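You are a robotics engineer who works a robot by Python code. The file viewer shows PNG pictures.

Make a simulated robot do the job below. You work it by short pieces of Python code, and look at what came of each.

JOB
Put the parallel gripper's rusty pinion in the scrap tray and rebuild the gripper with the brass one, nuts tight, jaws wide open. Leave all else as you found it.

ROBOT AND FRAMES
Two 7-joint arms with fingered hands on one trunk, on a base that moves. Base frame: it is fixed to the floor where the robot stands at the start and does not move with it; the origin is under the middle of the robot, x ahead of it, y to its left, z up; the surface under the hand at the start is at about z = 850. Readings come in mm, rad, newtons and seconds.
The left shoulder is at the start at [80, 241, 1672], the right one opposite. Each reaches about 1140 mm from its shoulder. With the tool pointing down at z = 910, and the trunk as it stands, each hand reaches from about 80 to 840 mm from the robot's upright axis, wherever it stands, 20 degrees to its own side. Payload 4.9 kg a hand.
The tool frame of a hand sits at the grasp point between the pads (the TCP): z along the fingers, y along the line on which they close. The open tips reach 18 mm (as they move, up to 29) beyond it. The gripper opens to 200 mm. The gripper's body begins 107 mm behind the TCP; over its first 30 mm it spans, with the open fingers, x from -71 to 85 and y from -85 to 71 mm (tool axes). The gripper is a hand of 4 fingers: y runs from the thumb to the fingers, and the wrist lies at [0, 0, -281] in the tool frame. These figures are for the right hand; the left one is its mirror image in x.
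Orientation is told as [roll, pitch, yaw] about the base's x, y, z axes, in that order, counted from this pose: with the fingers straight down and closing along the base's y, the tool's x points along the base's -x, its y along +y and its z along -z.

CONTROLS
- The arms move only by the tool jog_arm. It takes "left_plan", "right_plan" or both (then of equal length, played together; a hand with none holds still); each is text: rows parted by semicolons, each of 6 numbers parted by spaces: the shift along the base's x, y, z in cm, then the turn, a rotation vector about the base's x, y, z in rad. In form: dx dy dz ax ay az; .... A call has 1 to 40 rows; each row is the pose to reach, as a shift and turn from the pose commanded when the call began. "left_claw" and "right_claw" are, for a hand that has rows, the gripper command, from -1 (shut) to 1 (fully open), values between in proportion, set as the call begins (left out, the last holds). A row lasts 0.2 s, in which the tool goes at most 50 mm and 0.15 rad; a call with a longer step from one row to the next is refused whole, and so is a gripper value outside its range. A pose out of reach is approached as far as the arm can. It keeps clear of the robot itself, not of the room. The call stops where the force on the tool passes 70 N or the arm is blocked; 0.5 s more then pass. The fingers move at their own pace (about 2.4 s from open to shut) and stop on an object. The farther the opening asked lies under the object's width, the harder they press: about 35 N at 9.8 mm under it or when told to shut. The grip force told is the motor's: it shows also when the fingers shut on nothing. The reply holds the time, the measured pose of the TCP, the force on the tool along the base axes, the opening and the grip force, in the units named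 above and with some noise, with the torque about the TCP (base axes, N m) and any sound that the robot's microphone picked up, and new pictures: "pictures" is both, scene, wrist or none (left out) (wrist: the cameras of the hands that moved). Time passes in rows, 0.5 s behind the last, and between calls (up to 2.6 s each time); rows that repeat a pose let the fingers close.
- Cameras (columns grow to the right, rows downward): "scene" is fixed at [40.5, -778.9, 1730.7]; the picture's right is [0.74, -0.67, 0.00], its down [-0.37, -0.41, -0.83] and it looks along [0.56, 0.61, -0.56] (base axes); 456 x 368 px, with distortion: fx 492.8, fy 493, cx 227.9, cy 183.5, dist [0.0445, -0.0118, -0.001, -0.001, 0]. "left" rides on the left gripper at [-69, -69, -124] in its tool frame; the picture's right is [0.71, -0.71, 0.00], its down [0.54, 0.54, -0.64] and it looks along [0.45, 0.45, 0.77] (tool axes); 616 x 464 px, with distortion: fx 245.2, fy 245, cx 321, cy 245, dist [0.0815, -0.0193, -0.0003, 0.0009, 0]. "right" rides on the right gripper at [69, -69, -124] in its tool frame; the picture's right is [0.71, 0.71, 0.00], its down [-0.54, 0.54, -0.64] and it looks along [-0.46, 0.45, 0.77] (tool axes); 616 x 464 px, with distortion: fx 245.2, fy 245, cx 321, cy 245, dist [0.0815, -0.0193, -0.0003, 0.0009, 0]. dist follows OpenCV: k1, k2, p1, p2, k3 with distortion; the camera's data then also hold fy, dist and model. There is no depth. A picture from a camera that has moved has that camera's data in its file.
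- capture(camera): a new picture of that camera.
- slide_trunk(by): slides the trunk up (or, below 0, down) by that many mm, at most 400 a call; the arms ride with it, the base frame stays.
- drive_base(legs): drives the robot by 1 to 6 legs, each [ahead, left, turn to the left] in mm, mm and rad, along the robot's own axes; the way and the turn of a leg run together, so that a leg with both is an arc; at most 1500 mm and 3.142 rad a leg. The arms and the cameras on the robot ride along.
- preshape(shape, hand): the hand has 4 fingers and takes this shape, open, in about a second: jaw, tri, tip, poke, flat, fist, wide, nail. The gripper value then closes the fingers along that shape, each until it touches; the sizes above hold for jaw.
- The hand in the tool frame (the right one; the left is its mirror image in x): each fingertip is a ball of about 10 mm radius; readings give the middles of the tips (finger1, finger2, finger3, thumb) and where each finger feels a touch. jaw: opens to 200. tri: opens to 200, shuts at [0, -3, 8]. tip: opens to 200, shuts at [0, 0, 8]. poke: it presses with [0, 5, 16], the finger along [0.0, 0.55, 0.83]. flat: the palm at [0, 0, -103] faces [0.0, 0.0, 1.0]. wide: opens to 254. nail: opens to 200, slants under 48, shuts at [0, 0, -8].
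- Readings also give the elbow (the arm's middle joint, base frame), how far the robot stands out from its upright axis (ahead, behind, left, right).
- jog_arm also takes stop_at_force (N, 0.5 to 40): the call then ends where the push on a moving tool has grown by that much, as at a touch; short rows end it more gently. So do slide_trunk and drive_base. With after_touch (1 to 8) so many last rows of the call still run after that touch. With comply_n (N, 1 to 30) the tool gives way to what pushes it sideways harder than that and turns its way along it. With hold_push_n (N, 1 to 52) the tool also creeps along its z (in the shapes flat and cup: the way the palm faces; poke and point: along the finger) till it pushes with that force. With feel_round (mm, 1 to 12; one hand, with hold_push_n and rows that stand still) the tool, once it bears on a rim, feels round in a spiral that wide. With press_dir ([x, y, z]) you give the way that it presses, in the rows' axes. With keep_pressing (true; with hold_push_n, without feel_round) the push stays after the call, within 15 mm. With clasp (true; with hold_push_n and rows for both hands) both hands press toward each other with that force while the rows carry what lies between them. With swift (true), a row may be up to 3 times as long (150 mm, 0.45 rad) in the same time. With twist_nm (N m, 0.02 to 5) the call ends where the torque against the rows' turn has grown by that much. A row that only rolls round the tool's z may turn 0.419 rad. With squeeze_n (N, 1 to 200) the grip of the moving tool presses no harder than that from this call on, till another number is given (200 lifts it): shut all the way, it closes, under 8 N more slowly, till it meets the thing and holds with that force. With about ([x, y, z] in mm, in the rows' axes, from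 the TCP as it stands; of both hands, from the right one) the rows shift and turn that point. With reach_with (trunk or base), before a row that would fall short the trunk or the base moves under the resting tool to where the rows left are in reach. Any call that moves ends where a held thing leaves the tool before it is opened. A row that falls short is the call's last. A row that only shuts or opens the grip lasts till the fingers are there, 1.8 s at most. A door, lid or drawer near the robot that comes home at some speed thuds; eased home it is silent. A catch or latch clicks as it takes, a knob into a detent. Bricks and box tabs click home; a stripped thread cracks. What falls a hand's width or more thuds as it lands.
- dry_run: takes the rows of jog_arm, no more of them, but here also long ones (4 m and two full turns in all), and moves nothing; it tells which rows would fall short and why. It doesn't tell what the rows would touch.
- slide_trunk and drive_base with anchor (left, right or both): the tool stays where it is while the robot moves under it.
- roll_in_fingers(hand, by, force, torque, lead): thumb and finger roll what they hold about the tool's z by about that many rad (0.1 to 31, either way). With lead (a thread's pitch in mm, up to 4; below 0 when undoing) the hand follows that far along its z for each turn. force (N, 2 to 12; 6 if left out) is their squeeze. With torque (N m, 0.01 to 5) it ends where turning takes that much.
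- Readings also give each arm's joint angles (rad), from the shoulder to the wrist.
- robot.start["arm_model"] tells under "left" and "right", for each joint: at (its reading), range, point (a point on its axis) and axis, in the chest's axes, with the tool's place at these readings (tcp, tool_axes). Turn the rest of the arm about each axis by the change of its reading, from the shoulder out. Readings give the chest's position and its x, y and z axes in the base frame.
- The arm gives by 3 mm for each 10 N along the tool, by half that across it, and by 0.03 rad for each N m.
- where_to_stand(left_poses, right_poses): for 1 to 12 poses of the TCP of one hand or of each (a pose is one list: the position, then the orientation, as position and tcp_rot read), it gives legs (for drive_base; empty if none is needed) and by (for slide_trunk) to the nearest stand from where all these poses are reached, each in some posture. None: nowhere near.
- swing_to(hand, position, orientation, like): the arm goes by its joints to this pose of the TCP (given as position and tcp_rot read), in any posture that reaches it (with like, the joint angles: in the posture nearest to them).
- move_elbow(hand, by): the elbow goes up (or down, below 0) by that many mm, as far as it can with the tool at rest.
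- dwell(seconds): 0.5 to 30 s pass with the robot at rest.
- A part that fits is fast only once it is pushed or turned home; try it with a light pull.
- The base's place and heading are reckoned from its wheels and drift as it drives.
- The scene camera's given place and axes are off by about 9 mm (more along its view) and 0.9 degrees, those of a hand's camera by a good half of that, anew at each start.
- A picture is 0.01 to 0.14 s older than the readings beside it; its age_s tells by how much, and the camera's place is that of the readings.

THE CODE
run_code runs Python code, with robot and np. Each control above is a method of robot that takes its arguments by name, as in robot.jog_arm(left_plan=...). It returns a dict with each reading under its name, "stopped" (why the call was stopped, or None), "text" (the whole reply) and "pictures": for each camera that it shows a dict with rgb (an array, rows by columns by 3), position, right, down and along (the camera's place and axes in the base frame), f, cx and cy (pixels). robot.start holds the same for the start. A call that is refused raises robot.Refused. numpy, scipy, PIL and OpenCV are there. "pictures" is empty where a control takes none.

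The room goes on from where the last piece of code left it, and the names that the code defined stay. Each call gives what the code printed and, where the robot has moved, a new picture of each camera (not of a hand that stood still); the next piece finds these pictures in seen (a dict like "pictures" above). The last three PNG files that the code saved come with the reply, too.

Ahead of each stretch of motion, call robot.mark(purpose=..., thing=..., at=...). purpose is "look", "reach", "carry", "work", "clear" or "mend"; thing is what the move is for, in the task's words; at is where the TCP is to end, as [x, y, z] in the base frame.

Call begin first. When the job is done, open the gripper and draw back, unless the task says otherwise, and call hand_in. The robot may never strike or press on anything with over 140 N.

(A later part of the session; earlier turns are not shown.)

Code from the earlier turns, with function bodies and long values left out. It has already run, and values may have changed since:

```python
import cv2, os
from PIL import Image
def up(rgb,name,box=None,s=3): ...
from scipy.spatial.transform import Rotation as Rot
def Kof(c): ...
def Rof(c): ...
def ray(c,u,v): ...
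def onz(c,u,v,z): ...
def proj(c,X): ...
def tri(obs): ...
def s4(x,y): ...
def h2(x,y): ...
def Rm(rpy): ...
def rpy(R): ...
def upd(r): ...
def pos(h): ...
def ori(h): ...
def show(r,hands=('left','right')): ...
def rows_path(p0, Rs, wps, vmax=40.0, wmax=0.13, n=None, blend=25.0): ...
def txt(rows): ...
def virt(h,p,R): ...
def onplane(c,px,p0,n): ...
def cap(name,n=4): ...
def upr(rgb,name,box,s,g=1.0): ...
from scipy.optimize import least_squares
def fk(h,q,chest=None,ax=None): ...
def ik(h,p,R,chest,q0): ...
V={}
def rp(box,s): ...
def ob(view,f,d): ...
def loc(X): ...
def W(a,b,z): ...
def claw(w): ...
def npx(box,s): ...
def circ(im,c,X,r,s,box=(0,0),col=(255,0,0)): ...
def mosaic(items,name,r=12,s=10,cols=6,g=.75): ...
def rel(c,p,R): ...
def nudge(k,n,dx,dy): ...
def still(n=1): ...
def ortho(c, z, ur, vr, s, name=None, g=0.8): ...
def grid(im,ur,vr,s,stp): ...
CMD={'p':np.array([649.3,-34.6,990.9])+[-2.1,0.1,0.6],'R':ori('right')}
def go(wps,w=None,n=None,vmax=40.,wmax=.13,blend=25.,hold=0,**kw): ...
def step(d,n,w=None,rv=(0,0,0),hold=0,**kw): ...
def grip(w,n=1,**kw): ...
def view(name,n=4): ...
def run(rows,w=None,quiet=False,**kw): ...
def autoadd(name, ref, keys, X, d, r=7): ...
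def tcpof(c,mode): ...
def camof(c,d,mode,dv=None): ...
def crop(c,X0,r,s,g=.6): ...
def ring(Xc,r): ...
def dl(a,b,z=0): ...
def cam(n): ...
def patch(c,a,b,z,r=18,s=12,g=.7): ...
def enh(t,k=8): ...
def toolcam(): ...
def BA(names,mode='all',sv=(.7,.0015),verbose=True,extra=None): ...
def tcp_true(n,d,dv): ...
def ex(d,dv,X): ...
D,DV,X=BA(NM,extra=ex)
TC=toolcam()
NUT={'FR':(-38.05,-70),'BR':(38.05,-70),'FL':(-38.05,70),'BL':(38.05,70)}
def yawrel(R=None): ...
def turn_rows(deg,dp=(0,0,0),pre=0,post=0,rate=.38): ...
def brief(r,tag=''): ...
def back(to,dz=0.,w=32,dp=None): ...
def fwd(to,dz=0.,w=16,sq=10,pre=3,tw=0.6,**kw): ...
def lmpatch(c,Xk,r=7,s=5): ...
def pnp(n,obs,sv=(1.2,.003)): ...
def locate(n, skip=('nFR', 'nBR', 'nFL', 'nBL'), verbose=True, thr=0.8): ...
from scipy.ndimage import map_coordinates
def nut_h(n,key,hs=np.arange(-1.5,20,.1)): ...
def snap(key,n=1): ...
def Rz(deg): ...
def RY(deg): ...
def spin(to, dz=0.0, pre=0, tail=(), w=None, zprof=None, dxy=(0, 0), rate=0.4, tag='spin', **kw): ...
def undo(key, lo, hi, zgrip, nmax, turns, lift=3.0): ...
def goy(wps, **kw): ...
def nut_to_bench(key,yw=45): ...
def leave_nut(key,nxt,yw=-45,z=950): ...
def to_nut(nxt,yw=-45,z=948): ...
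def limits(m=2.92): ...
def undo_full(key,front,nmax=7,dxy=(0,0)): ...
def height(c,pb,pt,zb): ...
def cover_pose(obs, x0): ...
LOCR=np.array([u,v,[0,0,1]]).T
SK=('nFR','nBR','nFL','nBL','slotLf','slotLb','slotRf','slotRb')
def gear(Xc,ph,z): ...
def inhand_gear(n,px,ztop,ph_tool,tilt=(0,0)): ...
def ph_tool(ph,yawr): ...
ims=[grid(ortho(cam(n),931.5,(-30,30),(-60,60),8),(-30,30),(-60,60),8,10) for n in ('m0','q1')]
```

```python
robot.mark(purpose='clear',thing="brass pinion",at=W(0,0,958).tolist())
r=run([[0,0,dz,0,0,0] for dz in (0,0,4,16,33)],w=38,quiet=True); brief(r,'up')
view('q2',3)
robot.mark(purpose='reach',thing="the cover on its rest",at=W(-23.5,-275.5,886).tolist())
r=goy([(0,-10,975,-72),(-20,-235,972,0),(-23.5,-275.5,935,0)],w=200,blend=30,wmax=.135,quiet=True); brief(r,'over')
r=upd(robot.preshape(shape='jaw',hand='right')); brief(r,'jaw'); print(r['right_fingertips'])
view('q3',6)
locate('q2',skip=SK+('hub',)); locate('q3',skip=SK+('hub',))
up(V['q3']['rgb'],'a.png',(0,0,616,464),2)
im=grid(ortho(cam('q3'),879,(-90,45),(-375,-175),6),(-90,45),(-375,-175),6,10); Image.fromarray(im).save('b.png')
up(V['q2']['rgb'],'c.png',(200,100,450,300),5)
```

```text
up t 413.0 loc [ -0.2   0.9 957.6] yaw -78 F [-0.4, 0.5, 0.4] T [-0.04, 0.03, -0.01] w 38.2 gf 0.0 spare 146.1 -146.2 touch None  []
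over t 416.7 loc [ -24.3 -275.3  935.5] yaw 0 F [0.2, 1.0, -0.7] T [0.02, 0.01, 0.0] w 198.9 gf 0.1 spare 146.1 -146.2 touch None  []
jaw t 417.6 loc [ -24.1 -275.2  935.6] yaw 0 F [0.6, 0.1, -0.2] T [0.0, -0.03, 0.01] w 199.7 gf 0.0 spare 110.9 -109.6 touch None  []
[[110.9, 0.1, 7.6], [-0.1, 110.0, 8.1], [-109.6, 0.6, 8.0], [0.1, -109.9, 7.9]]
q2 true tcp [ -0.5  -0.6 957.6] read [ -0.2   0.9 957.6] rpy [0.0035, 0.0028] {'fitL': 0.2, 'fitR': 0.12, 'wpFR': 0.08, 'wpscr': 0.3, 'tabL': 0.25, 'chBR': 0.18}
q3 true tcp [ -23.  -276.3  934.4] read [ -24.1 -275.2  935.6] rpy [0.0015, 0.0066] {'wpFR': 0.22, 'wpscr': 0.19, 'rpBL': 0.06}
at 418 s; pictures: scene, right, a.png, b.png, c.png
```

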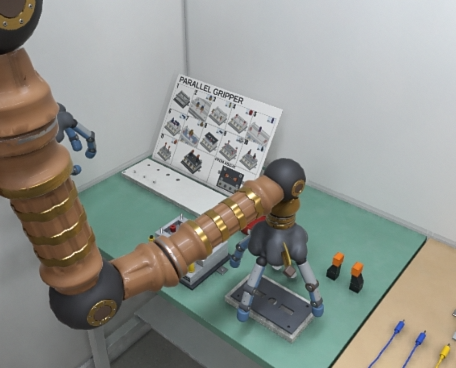

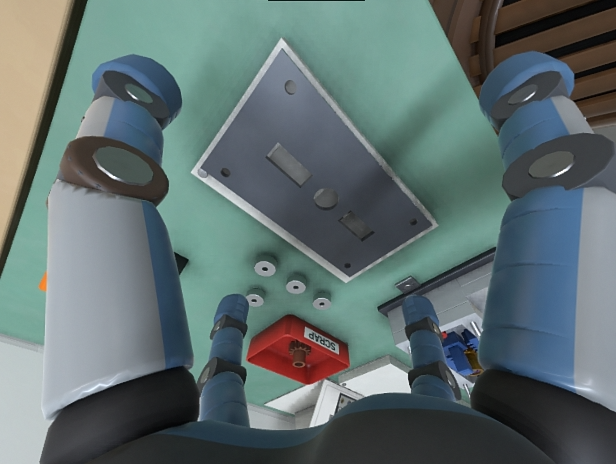

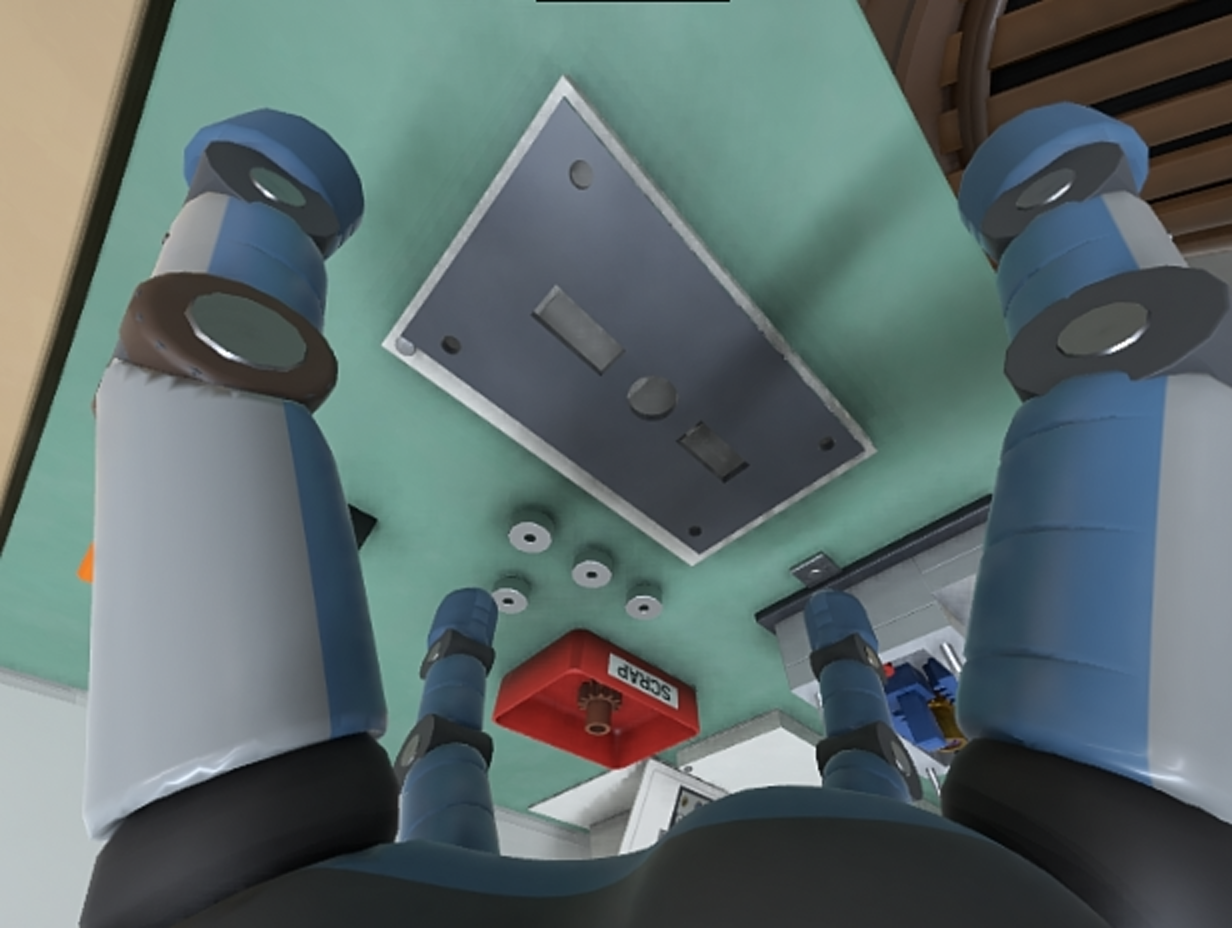

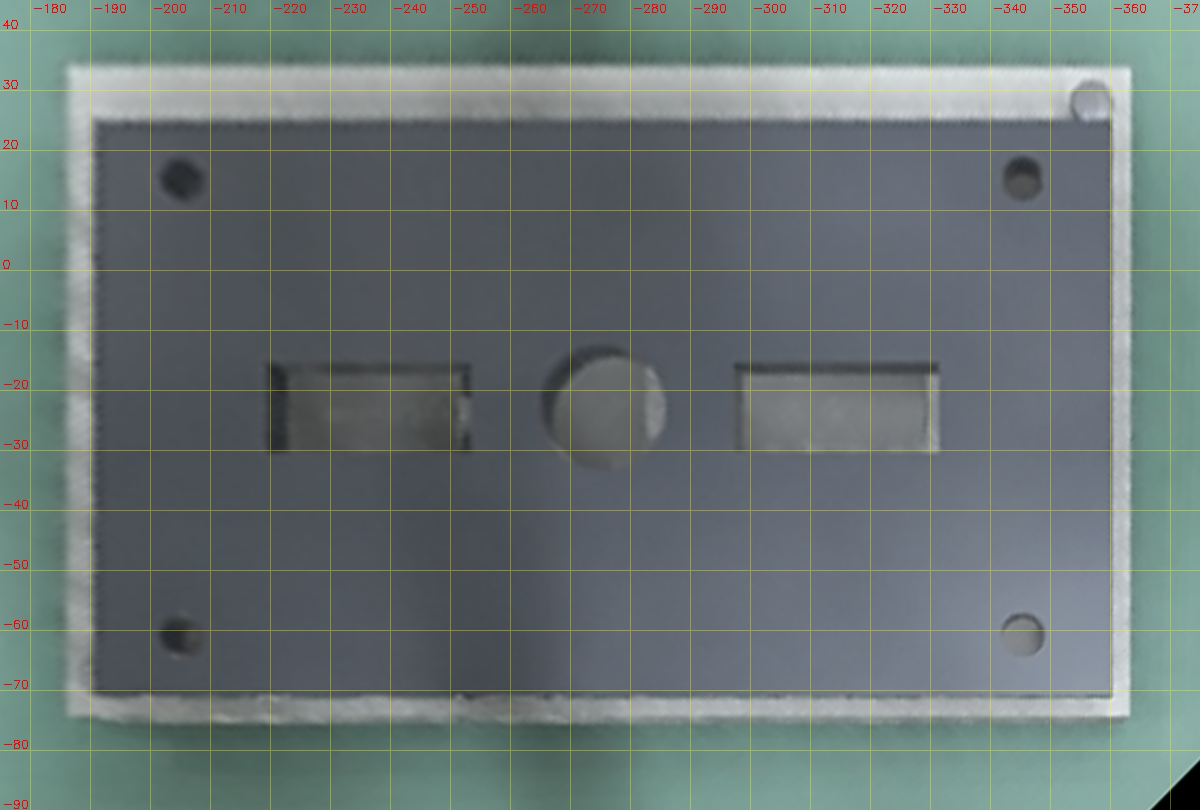

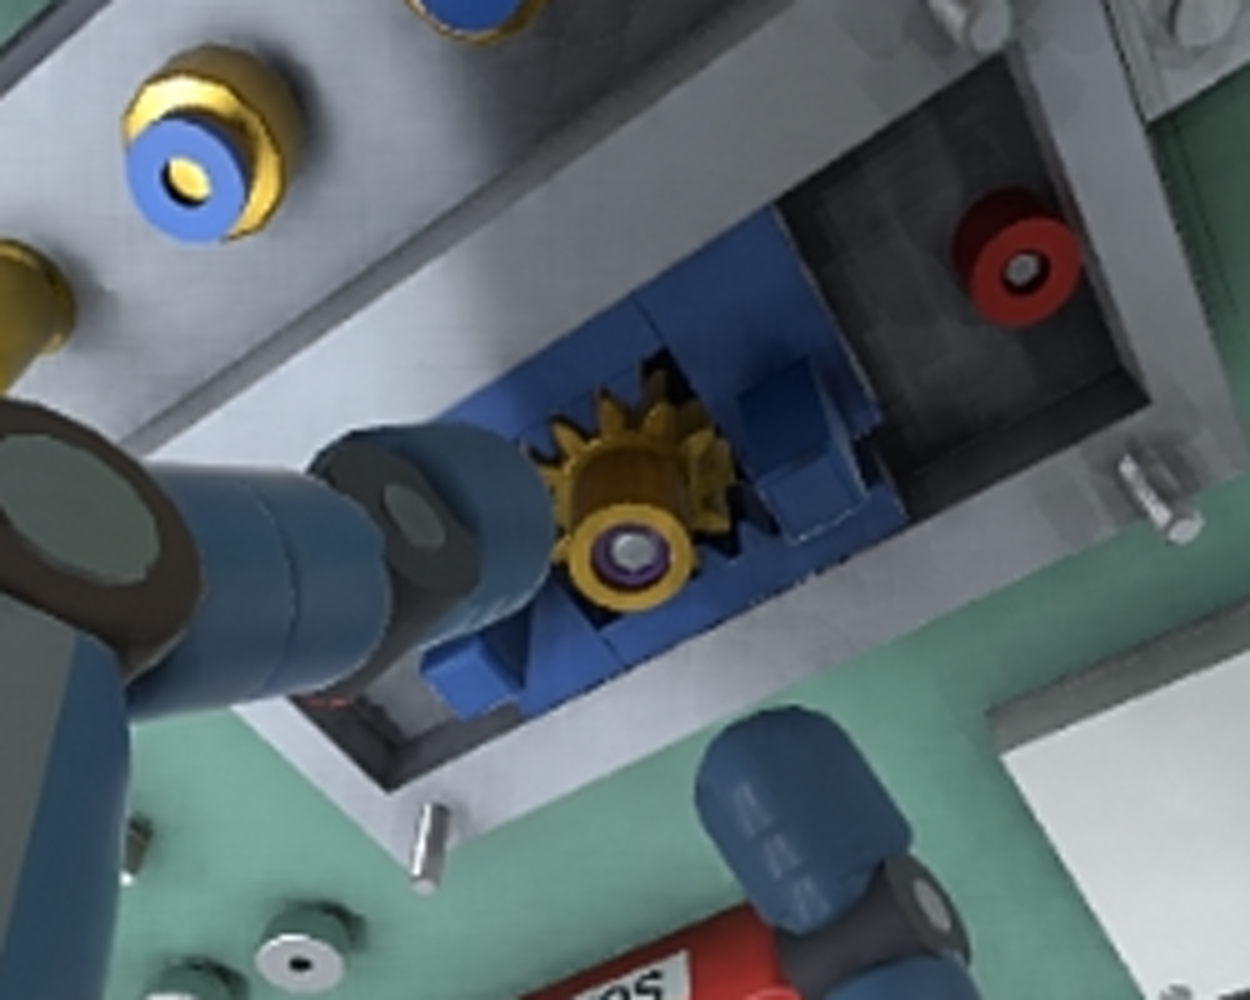

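```python
robot.mark(purpose='reach',thing="the cover on its rest",at=W(-23,-275,885.7).tolist())
r=run([np.r_[dl(0.1*t,0.8*t,z),0,0,0] for t,z in ((.3,-8),(.7,-24),(1,-38),(1,-46),(1,-49.3))],w=186,quiet=True); brief(r,'down'); print(r['right_fingertips'])
view('q4',4)
p,R=locate('q4',skip=SK+('hub',))
if not r['stopped'] and abs(r['right_wrist_force'][2])<3:
    r=grip(0,4,squeeze_n=20,quiet=True); brief(r,'grip'); print(r['right_fingertips'])
view('q5',4)
up(V['q5']['rgb'],'a.png',(0,0,616,464),2)
```

```text
down t 419.1 loc [ -23.5 -275.6  884.2] yaw 0 F [-0.5, -0.3, 1.0] T [-0.02, 0.01, -0.03] w 184.7 gf 0.2 spare 102.7 -102.1 touch None  []
[[102.7, 0.1, 8.1], [-0.3, 103.1, 9.4], [-102.1, 0.2, 7.4], [0.0, -103.3, 7.6]]
few landmarks ['rpBL']
q4 true tcp [ -23.  -275.6  884.8] read [ -23.5 -275.6  884.2] rpy [0.0035, 0.0057] 
grip t 421.2 loc [ -23.4 -275.6  884.4] yaw 0 F [0.6, 0.5, 0.5] T [-0.01, -0.03, 0.01] w 155.4 gf 0.1 spare 78.7 -76.5 touch None  []
[[78.7, -0.2, 8.1], [0.3, 97.0, 9.3], [-76.5, -0.8, 8.0], [-0.4, -95.8, 7.7]]
at 423 s; pictures: scene, right, a.png
```

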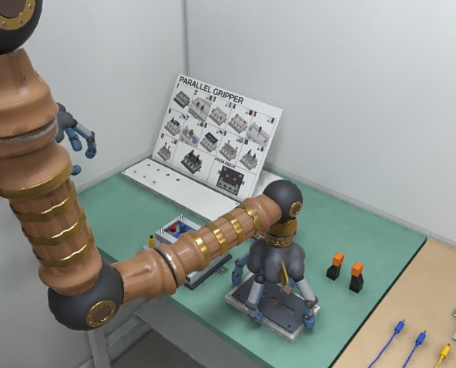

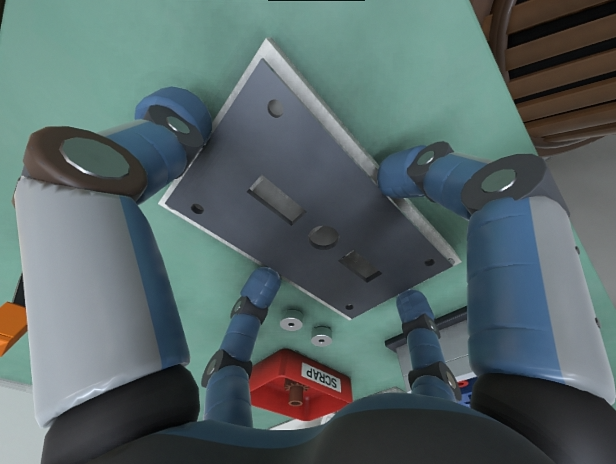

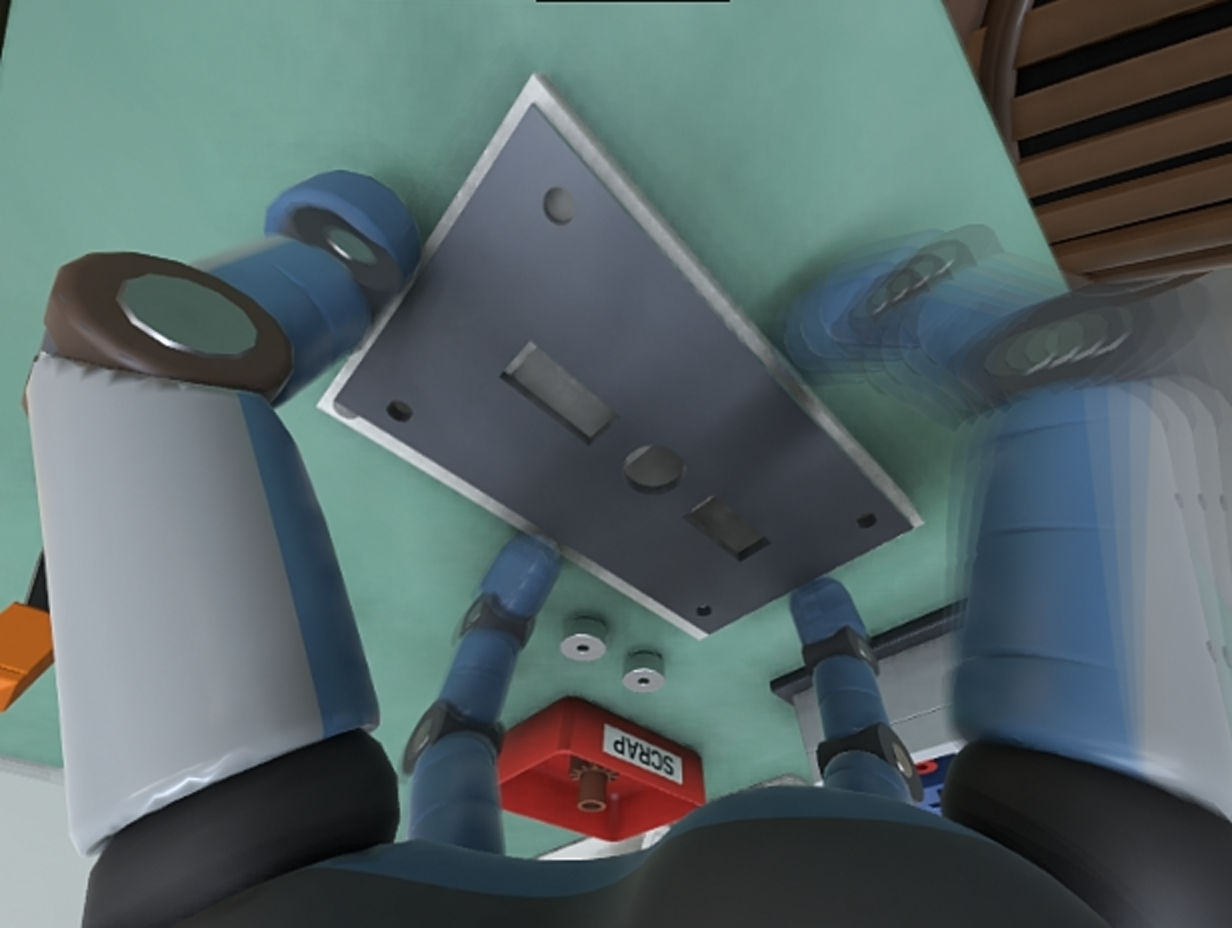

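```python
r=robot.capture(camera='right'); print(r['text'][:1500])
```

```text
taken
at 423 s; pictures: none, as the robot has not moved
```

```python
r=upd(robot.dwell(seconds=.5)); brief(r,'settle'); print(r['right_fingertips'], r.get('right_mean force'))
view('q5',6)
up(V['q5']['rgb'],'a.png',(0,0,616,464),2)
```

```text
settle t 423.5 loc [ -18.7 -275.2  885.4] yaw 0 F [8.0, 1.0, -0.4] T [-0.01, -0.04, -0.02] w 132.4 gf 20.0 spare 47.5 -61.7 touch [[40.7, 1.0, 6.1], [-1.4, 92.0, 8.7], [-57.6, -0.5, 12.6], [-0.2, -78.6, 6.5]]  []
[[47.5, 2.1, 5.9], [-3.3, 97.8, 9.6], [-61.7, 0.2, 6.9], [1.0, -85.1, 7.2]] [6.01, 0.32, 0.16]
at 423 s; pictures: scene, right, a.png
```

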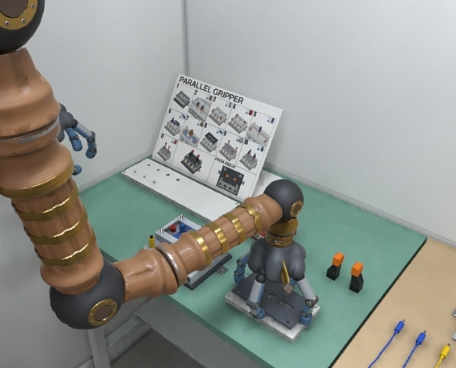

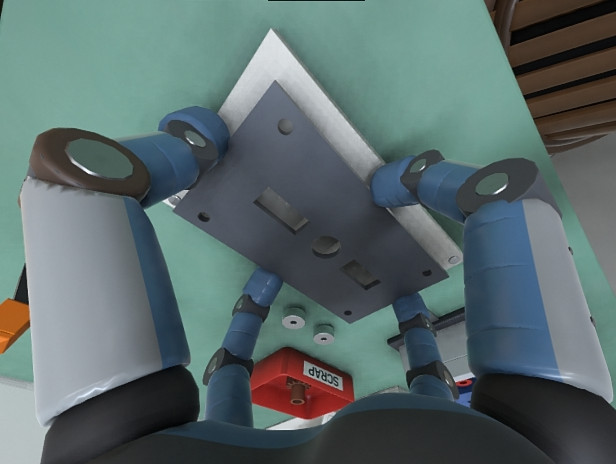

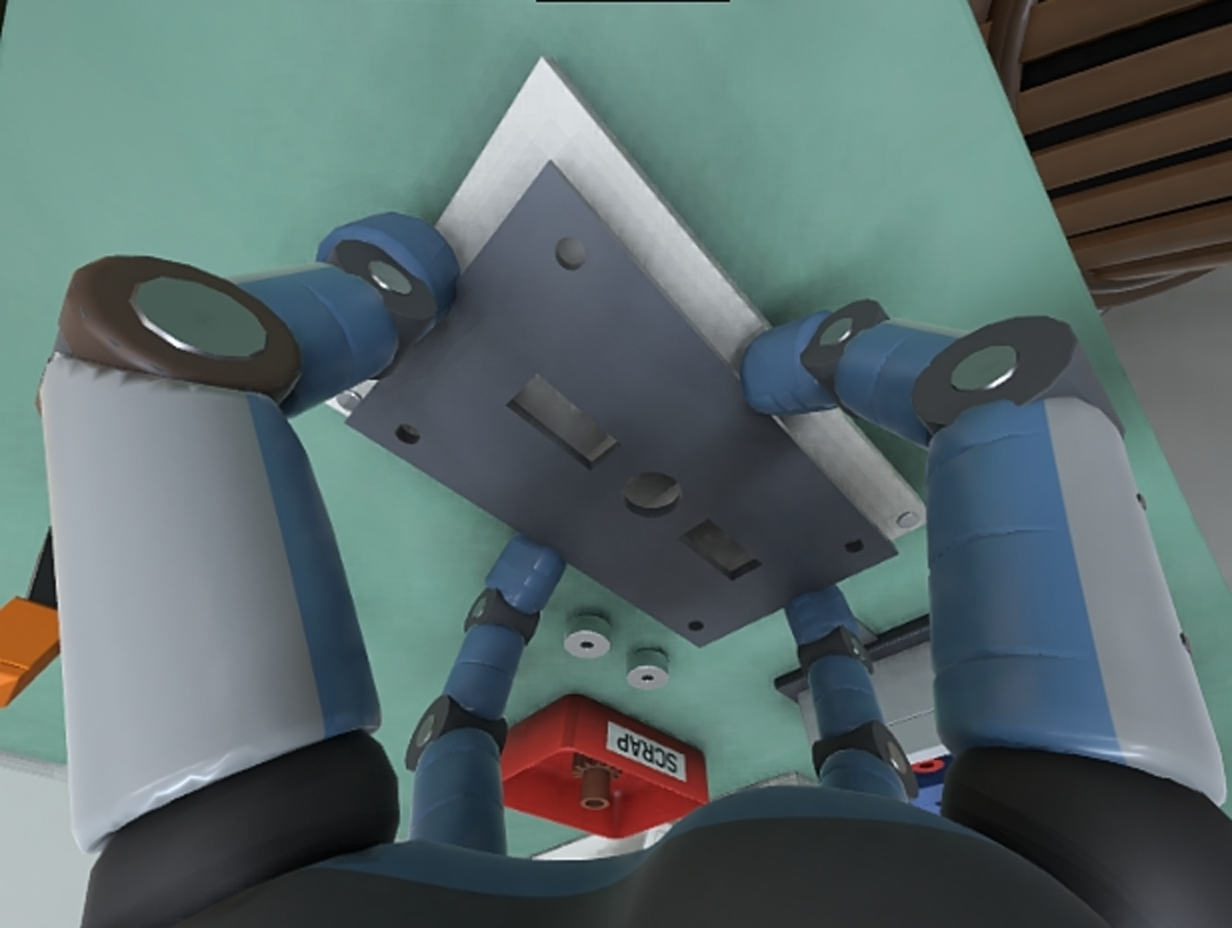

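```python
robot.mark(purpose='carry',thing="the cover, onto the gripper's studs",at=W(-7,-7,917).tolist())
r=run([np.r_[dl(a,0,z),0,0,0] for a,z in ((1,2),(2.5,6),(3.5,12),(4,18),(4,22))],quiet=True); brief(r,'lift'); print(r['right_fingertips'])
view('q6',6)
up(V['q6']['rgb'],'a.png',(140,50,480,350),4)
print({k:np.round(loc(x),1).tolist() for k,x in X.items()})
```

```text
lift t 425.0 loc [ -19.4 -275.3  907.1] yaw 0 F [-0.3, 0.2, -2.2] T [-0.05, 0.0, -0.03] w 131.3 gf 20.0 spare 50.4 -59.7 touch [[43.0, 1.2, 6.6], [0.7, 91.5, 8.8], [-53.7, 2.4, 7.8], [-0.3, -77.9, 6.5]]  []
[[50.4, 0.3, 7.2], [0.5, 98.9, 8.5], [-59.7, 2.4, 8.0], [0.1, -84.3, 7.9]]
{'nFL': [-38.1, 69.8, 924.7], 'nFR': [-38.1, -69.9, 924.6], 'nBR': [38.0, -70.0, 924.5], 'nBL': [38.1, 70.2, 924.3], 'hub': [-0.1, -0.1, 920.6], 'fitL': [-74.0, 23.0, 910.3], 'fitR': [-74.0, -22.9, 910.1], 'tabR': [-0.2, -107.2, 856.5], 'wpFR': [122.5, 25.7, 866.1], 'silL': [-74.0, 68.9, 916.4], 'silR': [-74.0, -69.2, 916.8], 'stepFL': [-93.6, 85.1, 884.2], 'wpscr': [231.1, 32.3, 866.6], 'brass': [171.6, 113.0, 898.4], 'tabL': [-0.0, 107.4, 856.3], 'chBR': [262.8, 10.4, 853.2], 'rpBL': [42.6, -174.8, 866.7], 'slotLf': [-6.9, 22.2, 910.1], 'slotLb': [7.1, 22.2, 910.8], 'slotRf': [-7.1, -22.1, 910.5], 'slotRb': [7.0, -22.0, 910.5], 'pRfi': [-11.6, -32.8, 963.2], 'postRa': [6.4, -42.0, 931.6], 'postRb': [6.0, -53.3, 931.5], 'postRc': [-5.6, -42.0, 931.4]}
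at 425 s; pictures: scene, right, a.png
```

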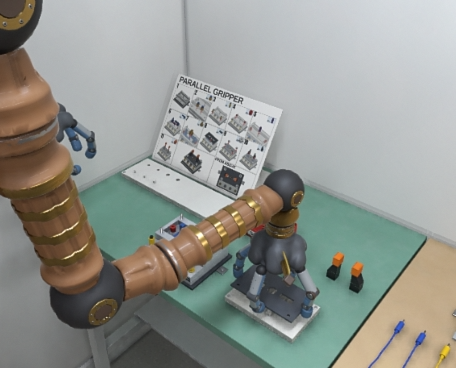

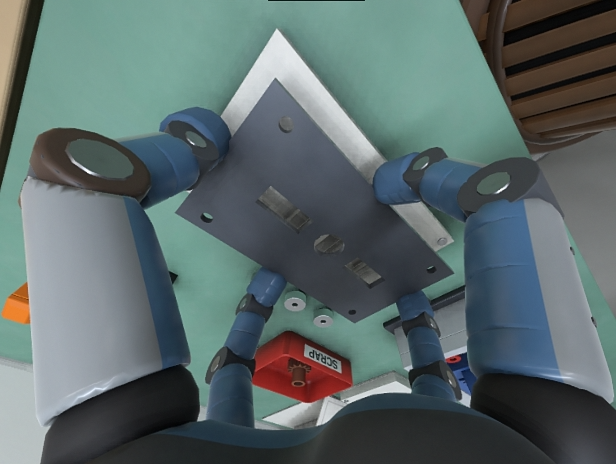

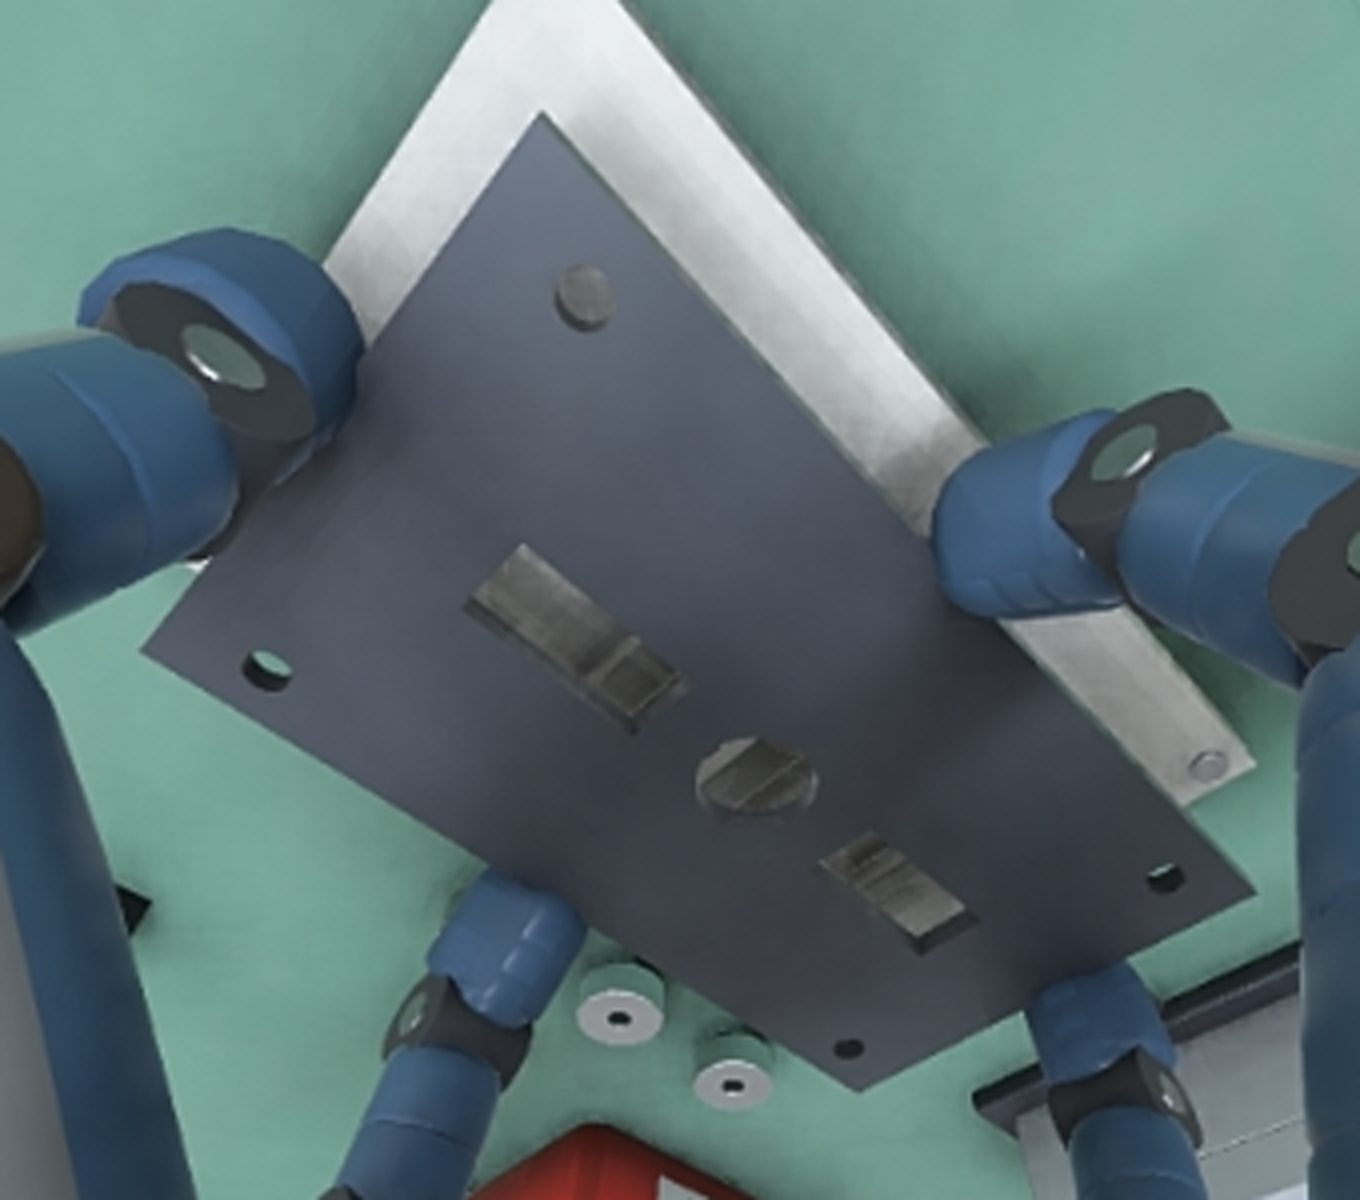

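```python
f=npx((140,50,480,350),4)
obs={(-48,-85):f(542,112),(48,-85):f(141,650),(48,85):f(862,1093),(-48,85):f(1256,891),(-38,-70):f(585,297),(38,-70):f(267,669),(38,70):f(848,1048),(-38,70):f(1165,879),(0,0):f(756,780),
(-7,-56):f(524,543),(7,-56):f(462,607),(7,-22):f(633,734),(-7,-22):f(690,683),(-7,22):f(870,830),(7,22):f(819,863),(7,56):f(922,955),(-7,56):f(980,917)}
t,Rc,res,rv=cover_pose(obs,(np.array([-5,7,6.]),CMD['R'].T@LOCR))
np.set_printoptions(precision=2,suppress=True)
print(t,np.round(rv,4).tolist(),res)
def cover_lines(t,Rc):
    L=[]
    L.append([(-48,-85),(48,-85),(48,85),(-48,85)])
    for s_ in (-1,1): L.append([(-7,22*s_),(7,22*s_),(7,56*s_),(-7,56*s_)])
    for a,b,r_ in [(0,0,10.3),(-38,-70,3.5),(38,-70,3.5),(38,70,3.5),(-38,70,3.5)]: L.append([(a+r_*np.cos(x),b+r_*np.sin(x)) for x in np.linspace(0,6.28,30)])
    return [np.array([[a,b,0] for a,b in l])@Rc.T+t for l in L]
def overlay(c,lines,name,box,s,cols=None,g=.7):
    x0,y0,x1,y1=box; M=np.array([[s,0,-x0*s],[0,s,-y0*s]],float)
    im=cv2.warpAffine((255*(c['rgb']/255.)**g).astype(np.uint8),M,((x1-x0)*s,(y1-y0)*s),flags=cv2.INTER_LANCZOS4)
    for i,l in enumerate(lines):
        cv2.polylines(im,[((l-[x0,y0])*s*16).astype(np.int32)],True,(255,0,0) if cols is None else cols[i],1,cv2.LINE_AA,4)
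    if name: Image.fromarray(im).save(name)
    return im
overlay(V['q6'],[proj(TC,l) for l in cover_lines(t,Rc)],'a.png',(165,70,465,330),5)
CV=dict(t=t,R=Rc)
```

```text
[-4.65  7.53  5.42] [0.0049, -0.0136, 0.0072] [-0.72  0.16 -0.18 -0.14 -0.86  0.07  0.33 -0.13  0.54 -0.07  0.38  0.33  0.43 -0.15  0.16 -0.61  0.16  0.68 -0.4  -0.09  0.5  -0.79  0.44 -0.11  0.92  0.24
 -0.2  -0.48 -2.09  1.07  0.25 -0.57  0.23  0.61]
at 425 s; pictures: a.png
```

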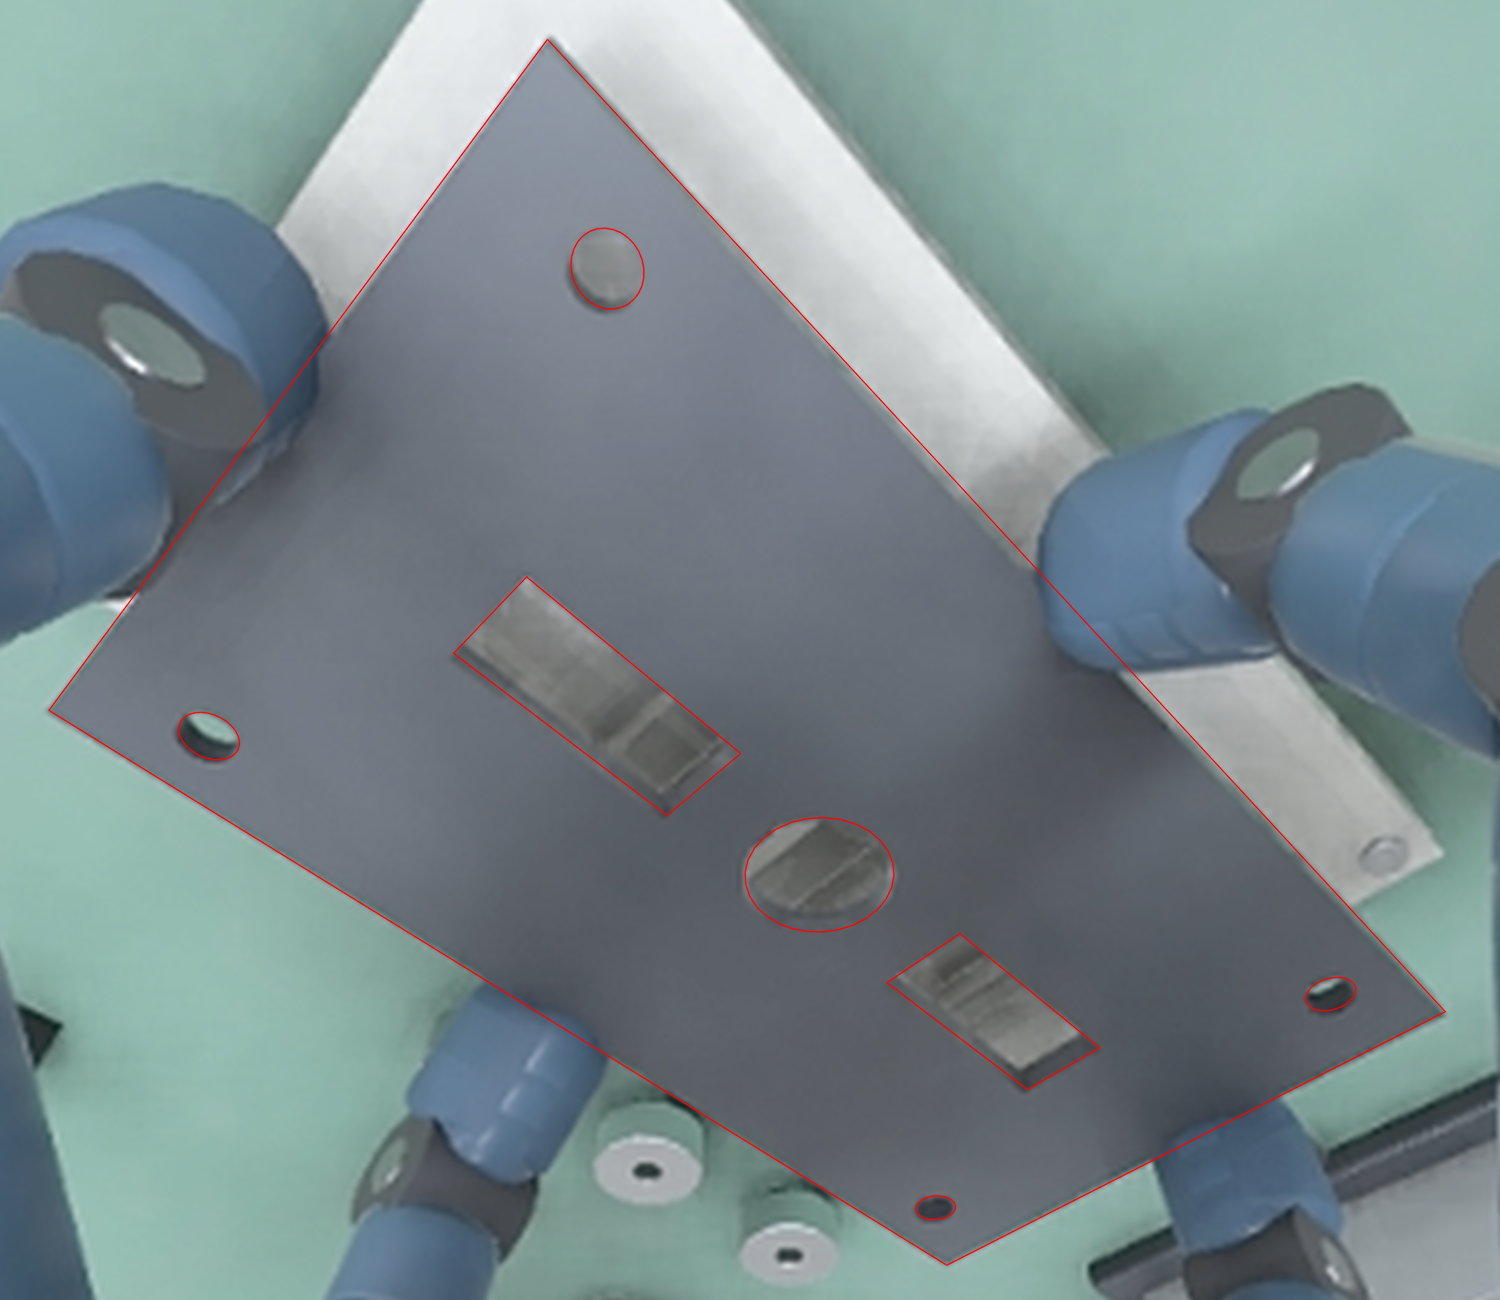

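```python
def cover_fit(c,t,Rc,verbose=True):
    g=cv2.GaussianBlur(c['rgb'].astype(np.float32),(0,0),.5)
    def model(h):
        A,B=h; P=[];N=[]
        def seg(p,q,n,k,ex=None):
            for s_ in np.linspace(0,1,k):
                x=np.array(p)*(1-s_)+np.array(q)*s_
                P.append(x);N.append(n)
        seg((-A,-80),(-A,-32),(-1,0),14); seg((-A,30),(-A,80),(-1,0),10)
        seg((A,-80),(A,-25),(1,0),14); seg((A,25),(A,80),(1,0),10)
        seg((-45,-B),(-18,-B),(0,-1),10); seg((36,-B),(45,-B),(0,-1),4)
        seg((-44,B),(-18,B),(0,1),8); seg((18,B),(44,B),(0,1),8)
        for a,b in ((-38,-70),(38,-70),(38,70),(-38,70)):
            for x in np.linspace(0,6.283,12,endpoint=False): P.append(np.array([a+3.5*np.cos(x),b+3.5*np.sin(x)])); N.append((np.cos(x),np.sin(x)))
        return np.c_[np.array(P),np.zeros(len(P))],np.c_[np.array(N,float),np.zeros(len(P))]
    x=np.r_[t,0,0,0,48,85]
    def pr(x,d=0.):
        P,N=model(x[6:]); return proj(TC,Rot.from_rotvec(x[3:6]).apply((P+N*d)@Rc.T)+x[:3])
    for it in range(3):
        p0=pr(x); P,N=model(x[6:]); Tn=np.c_[-N[:,1],N[:,0],N[:,2]]
        tg=proj(TC,Rot.from_rotvec(x[3:6]).apply((P+Tn*.1)@Rc.T)+x[:3])-p0; tg/=np.linalg.norm(tg,axis=1)[:,None]; nn=np.c_[tg[:,1],-tg[:,0]]
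        ss=np.arange(-1.6,1.61,.05); S=p0[:,None]+nn[:,None]*ss[None,:,None]
        def samp(S): return np.stack([map_coordinates(g[...,k],[S[...,1],S[...,0]],order=3) for k in range(3)],-1)
        G=np.linalg.norm(samp(S+nn[:,None]*.4)-samp(S-nn[:,None]*.4),axis=-1); i=G.argmax(1); ok=(G.max(1)>6)&(i>0)&(i<len(ss)-1)
        q=p0+nn*ss[i][:,None]
        o=least_squares(lambda x:((pr(x)-q)*nn).sum(1)[ok],x,loss='soft_l1',f_scale=.2); x=o.x
    if verbose: print('cover',np.round(x[:3],2),np.round(x[3:6],4).tolist(),np.round(x[6:],2),'n',ok.sum(),'rms %.2f'%np.std(o.fun))
    return x[:3],Rot.from_rotvec(x[3:6]).as_matrix()@Rc
t2,R2=cover_fit(V['q6'],t,Rc)
print(np.round(Rot.from_matrix(R2@(CMD['R'].T@LOCR).T).as_rotvec(),4).tolist())
CV=dict(t=t2,R=R2)
def cover_target(z,t,Rc):
    R=LOCR@Rc.T; return W(0,0,z)-R@t,R
print(loc(cover_target(910.5,t2,R2)[0]),rpy(cover_target(910.5,t2,R2)[1]).tolist() if hasattr(rpy(LOCR),'tolist') else rpy(cover_target(910.5,t2,R2)[1]))
```

```text
cover [-4.5   7.41  4.8 ] [0.0016, 0.0088, 0.0009] [48.49 84.96] n 120 rms 0.36
[0.0066, -0.0049, 0.008]
[ -4.42  -7.48 915.27] [0.006603428335653083, 0.004825832216615034, 0.15405747866065186]
at 425 s; pictures: none, as the robot has not moved
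```

```python
robot.mark(purpose='carry',thing="the cover, onto the gripper's studs",at=W(-4.5,-7.5,916).tolist())
r=goy([(-17,-262,968,0),(-4.5,-7.5,966,.45),(-4.5,-7.5,945,.45)],blend=22,vmax=36,quiet=True); brief(r,'hover'); print(r['right_fingertips'])
view('q7',8)
SKC=SK+('hub',)
p,R=locate('q7',skip=SKC)
t3,R3=cover_fit(V['q7'],CV['t'],CV['R'])
def holes_off(p,R,t,Rc):
    for k,(a,b) in NUT.items():
        h=loc(p+R@(Rc@np.array([a,b,0.])+t)); print('  ',k,np.round(h-[a,b,0],2))
holes_off(p,R,t3,R3)
c=cam('q7')
L=[proj(TC,l) for l in cover_lines(t3,R3)]
overlay(V['q7'],L,'a.png',(165,70,465,330),5)
upr(cap('left',6)['rgb'],'b.png',(0,70,190,230),6,.6)
```

```text
hover t 428.6 loc [ -4.04  -7.15 945.3 ] yaw 0 F [0.0, 0.1, -1.6] T [0.0, 0.0, -0.01] w 131.3 gf 20.1 spare 48.7 -59.9 touch [[43.2, 2.8, 7.4], [0.4, 94.3, 10.2], [-53.1, 2.7, 8.6], [0.1, -75.6, 7.6]]  []
[[48.7, 2.5, 6.6], [0.3, 99.9, 9.4], [-59.9, 2.5, 8.0], [-0.1, -83.1, 8.3]]
q7 true tcp [ -3.5  -7.7 945.5] read [ -4.04  -7.15 945.3 ] rpy [0.0021, 0.001] {'fitR': 0.1, 'wpscr': 0.03, 'chBR': 0.19, 'rpBL': 0.11}
cover [-5.28  8.69  4.93] [-0.0044, 0.004, 0.0051] [48.68 85.42] n 120 rms 0.47
   FR [  1.39   1.21 940.61]
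   BR [  1.39   0.85 940.59]
   FL [  2.05   1.2  940.59]
   BL [  2.05   0.84 940.57]
at 429 s; pictures: scene, right, a.png, b.png
```

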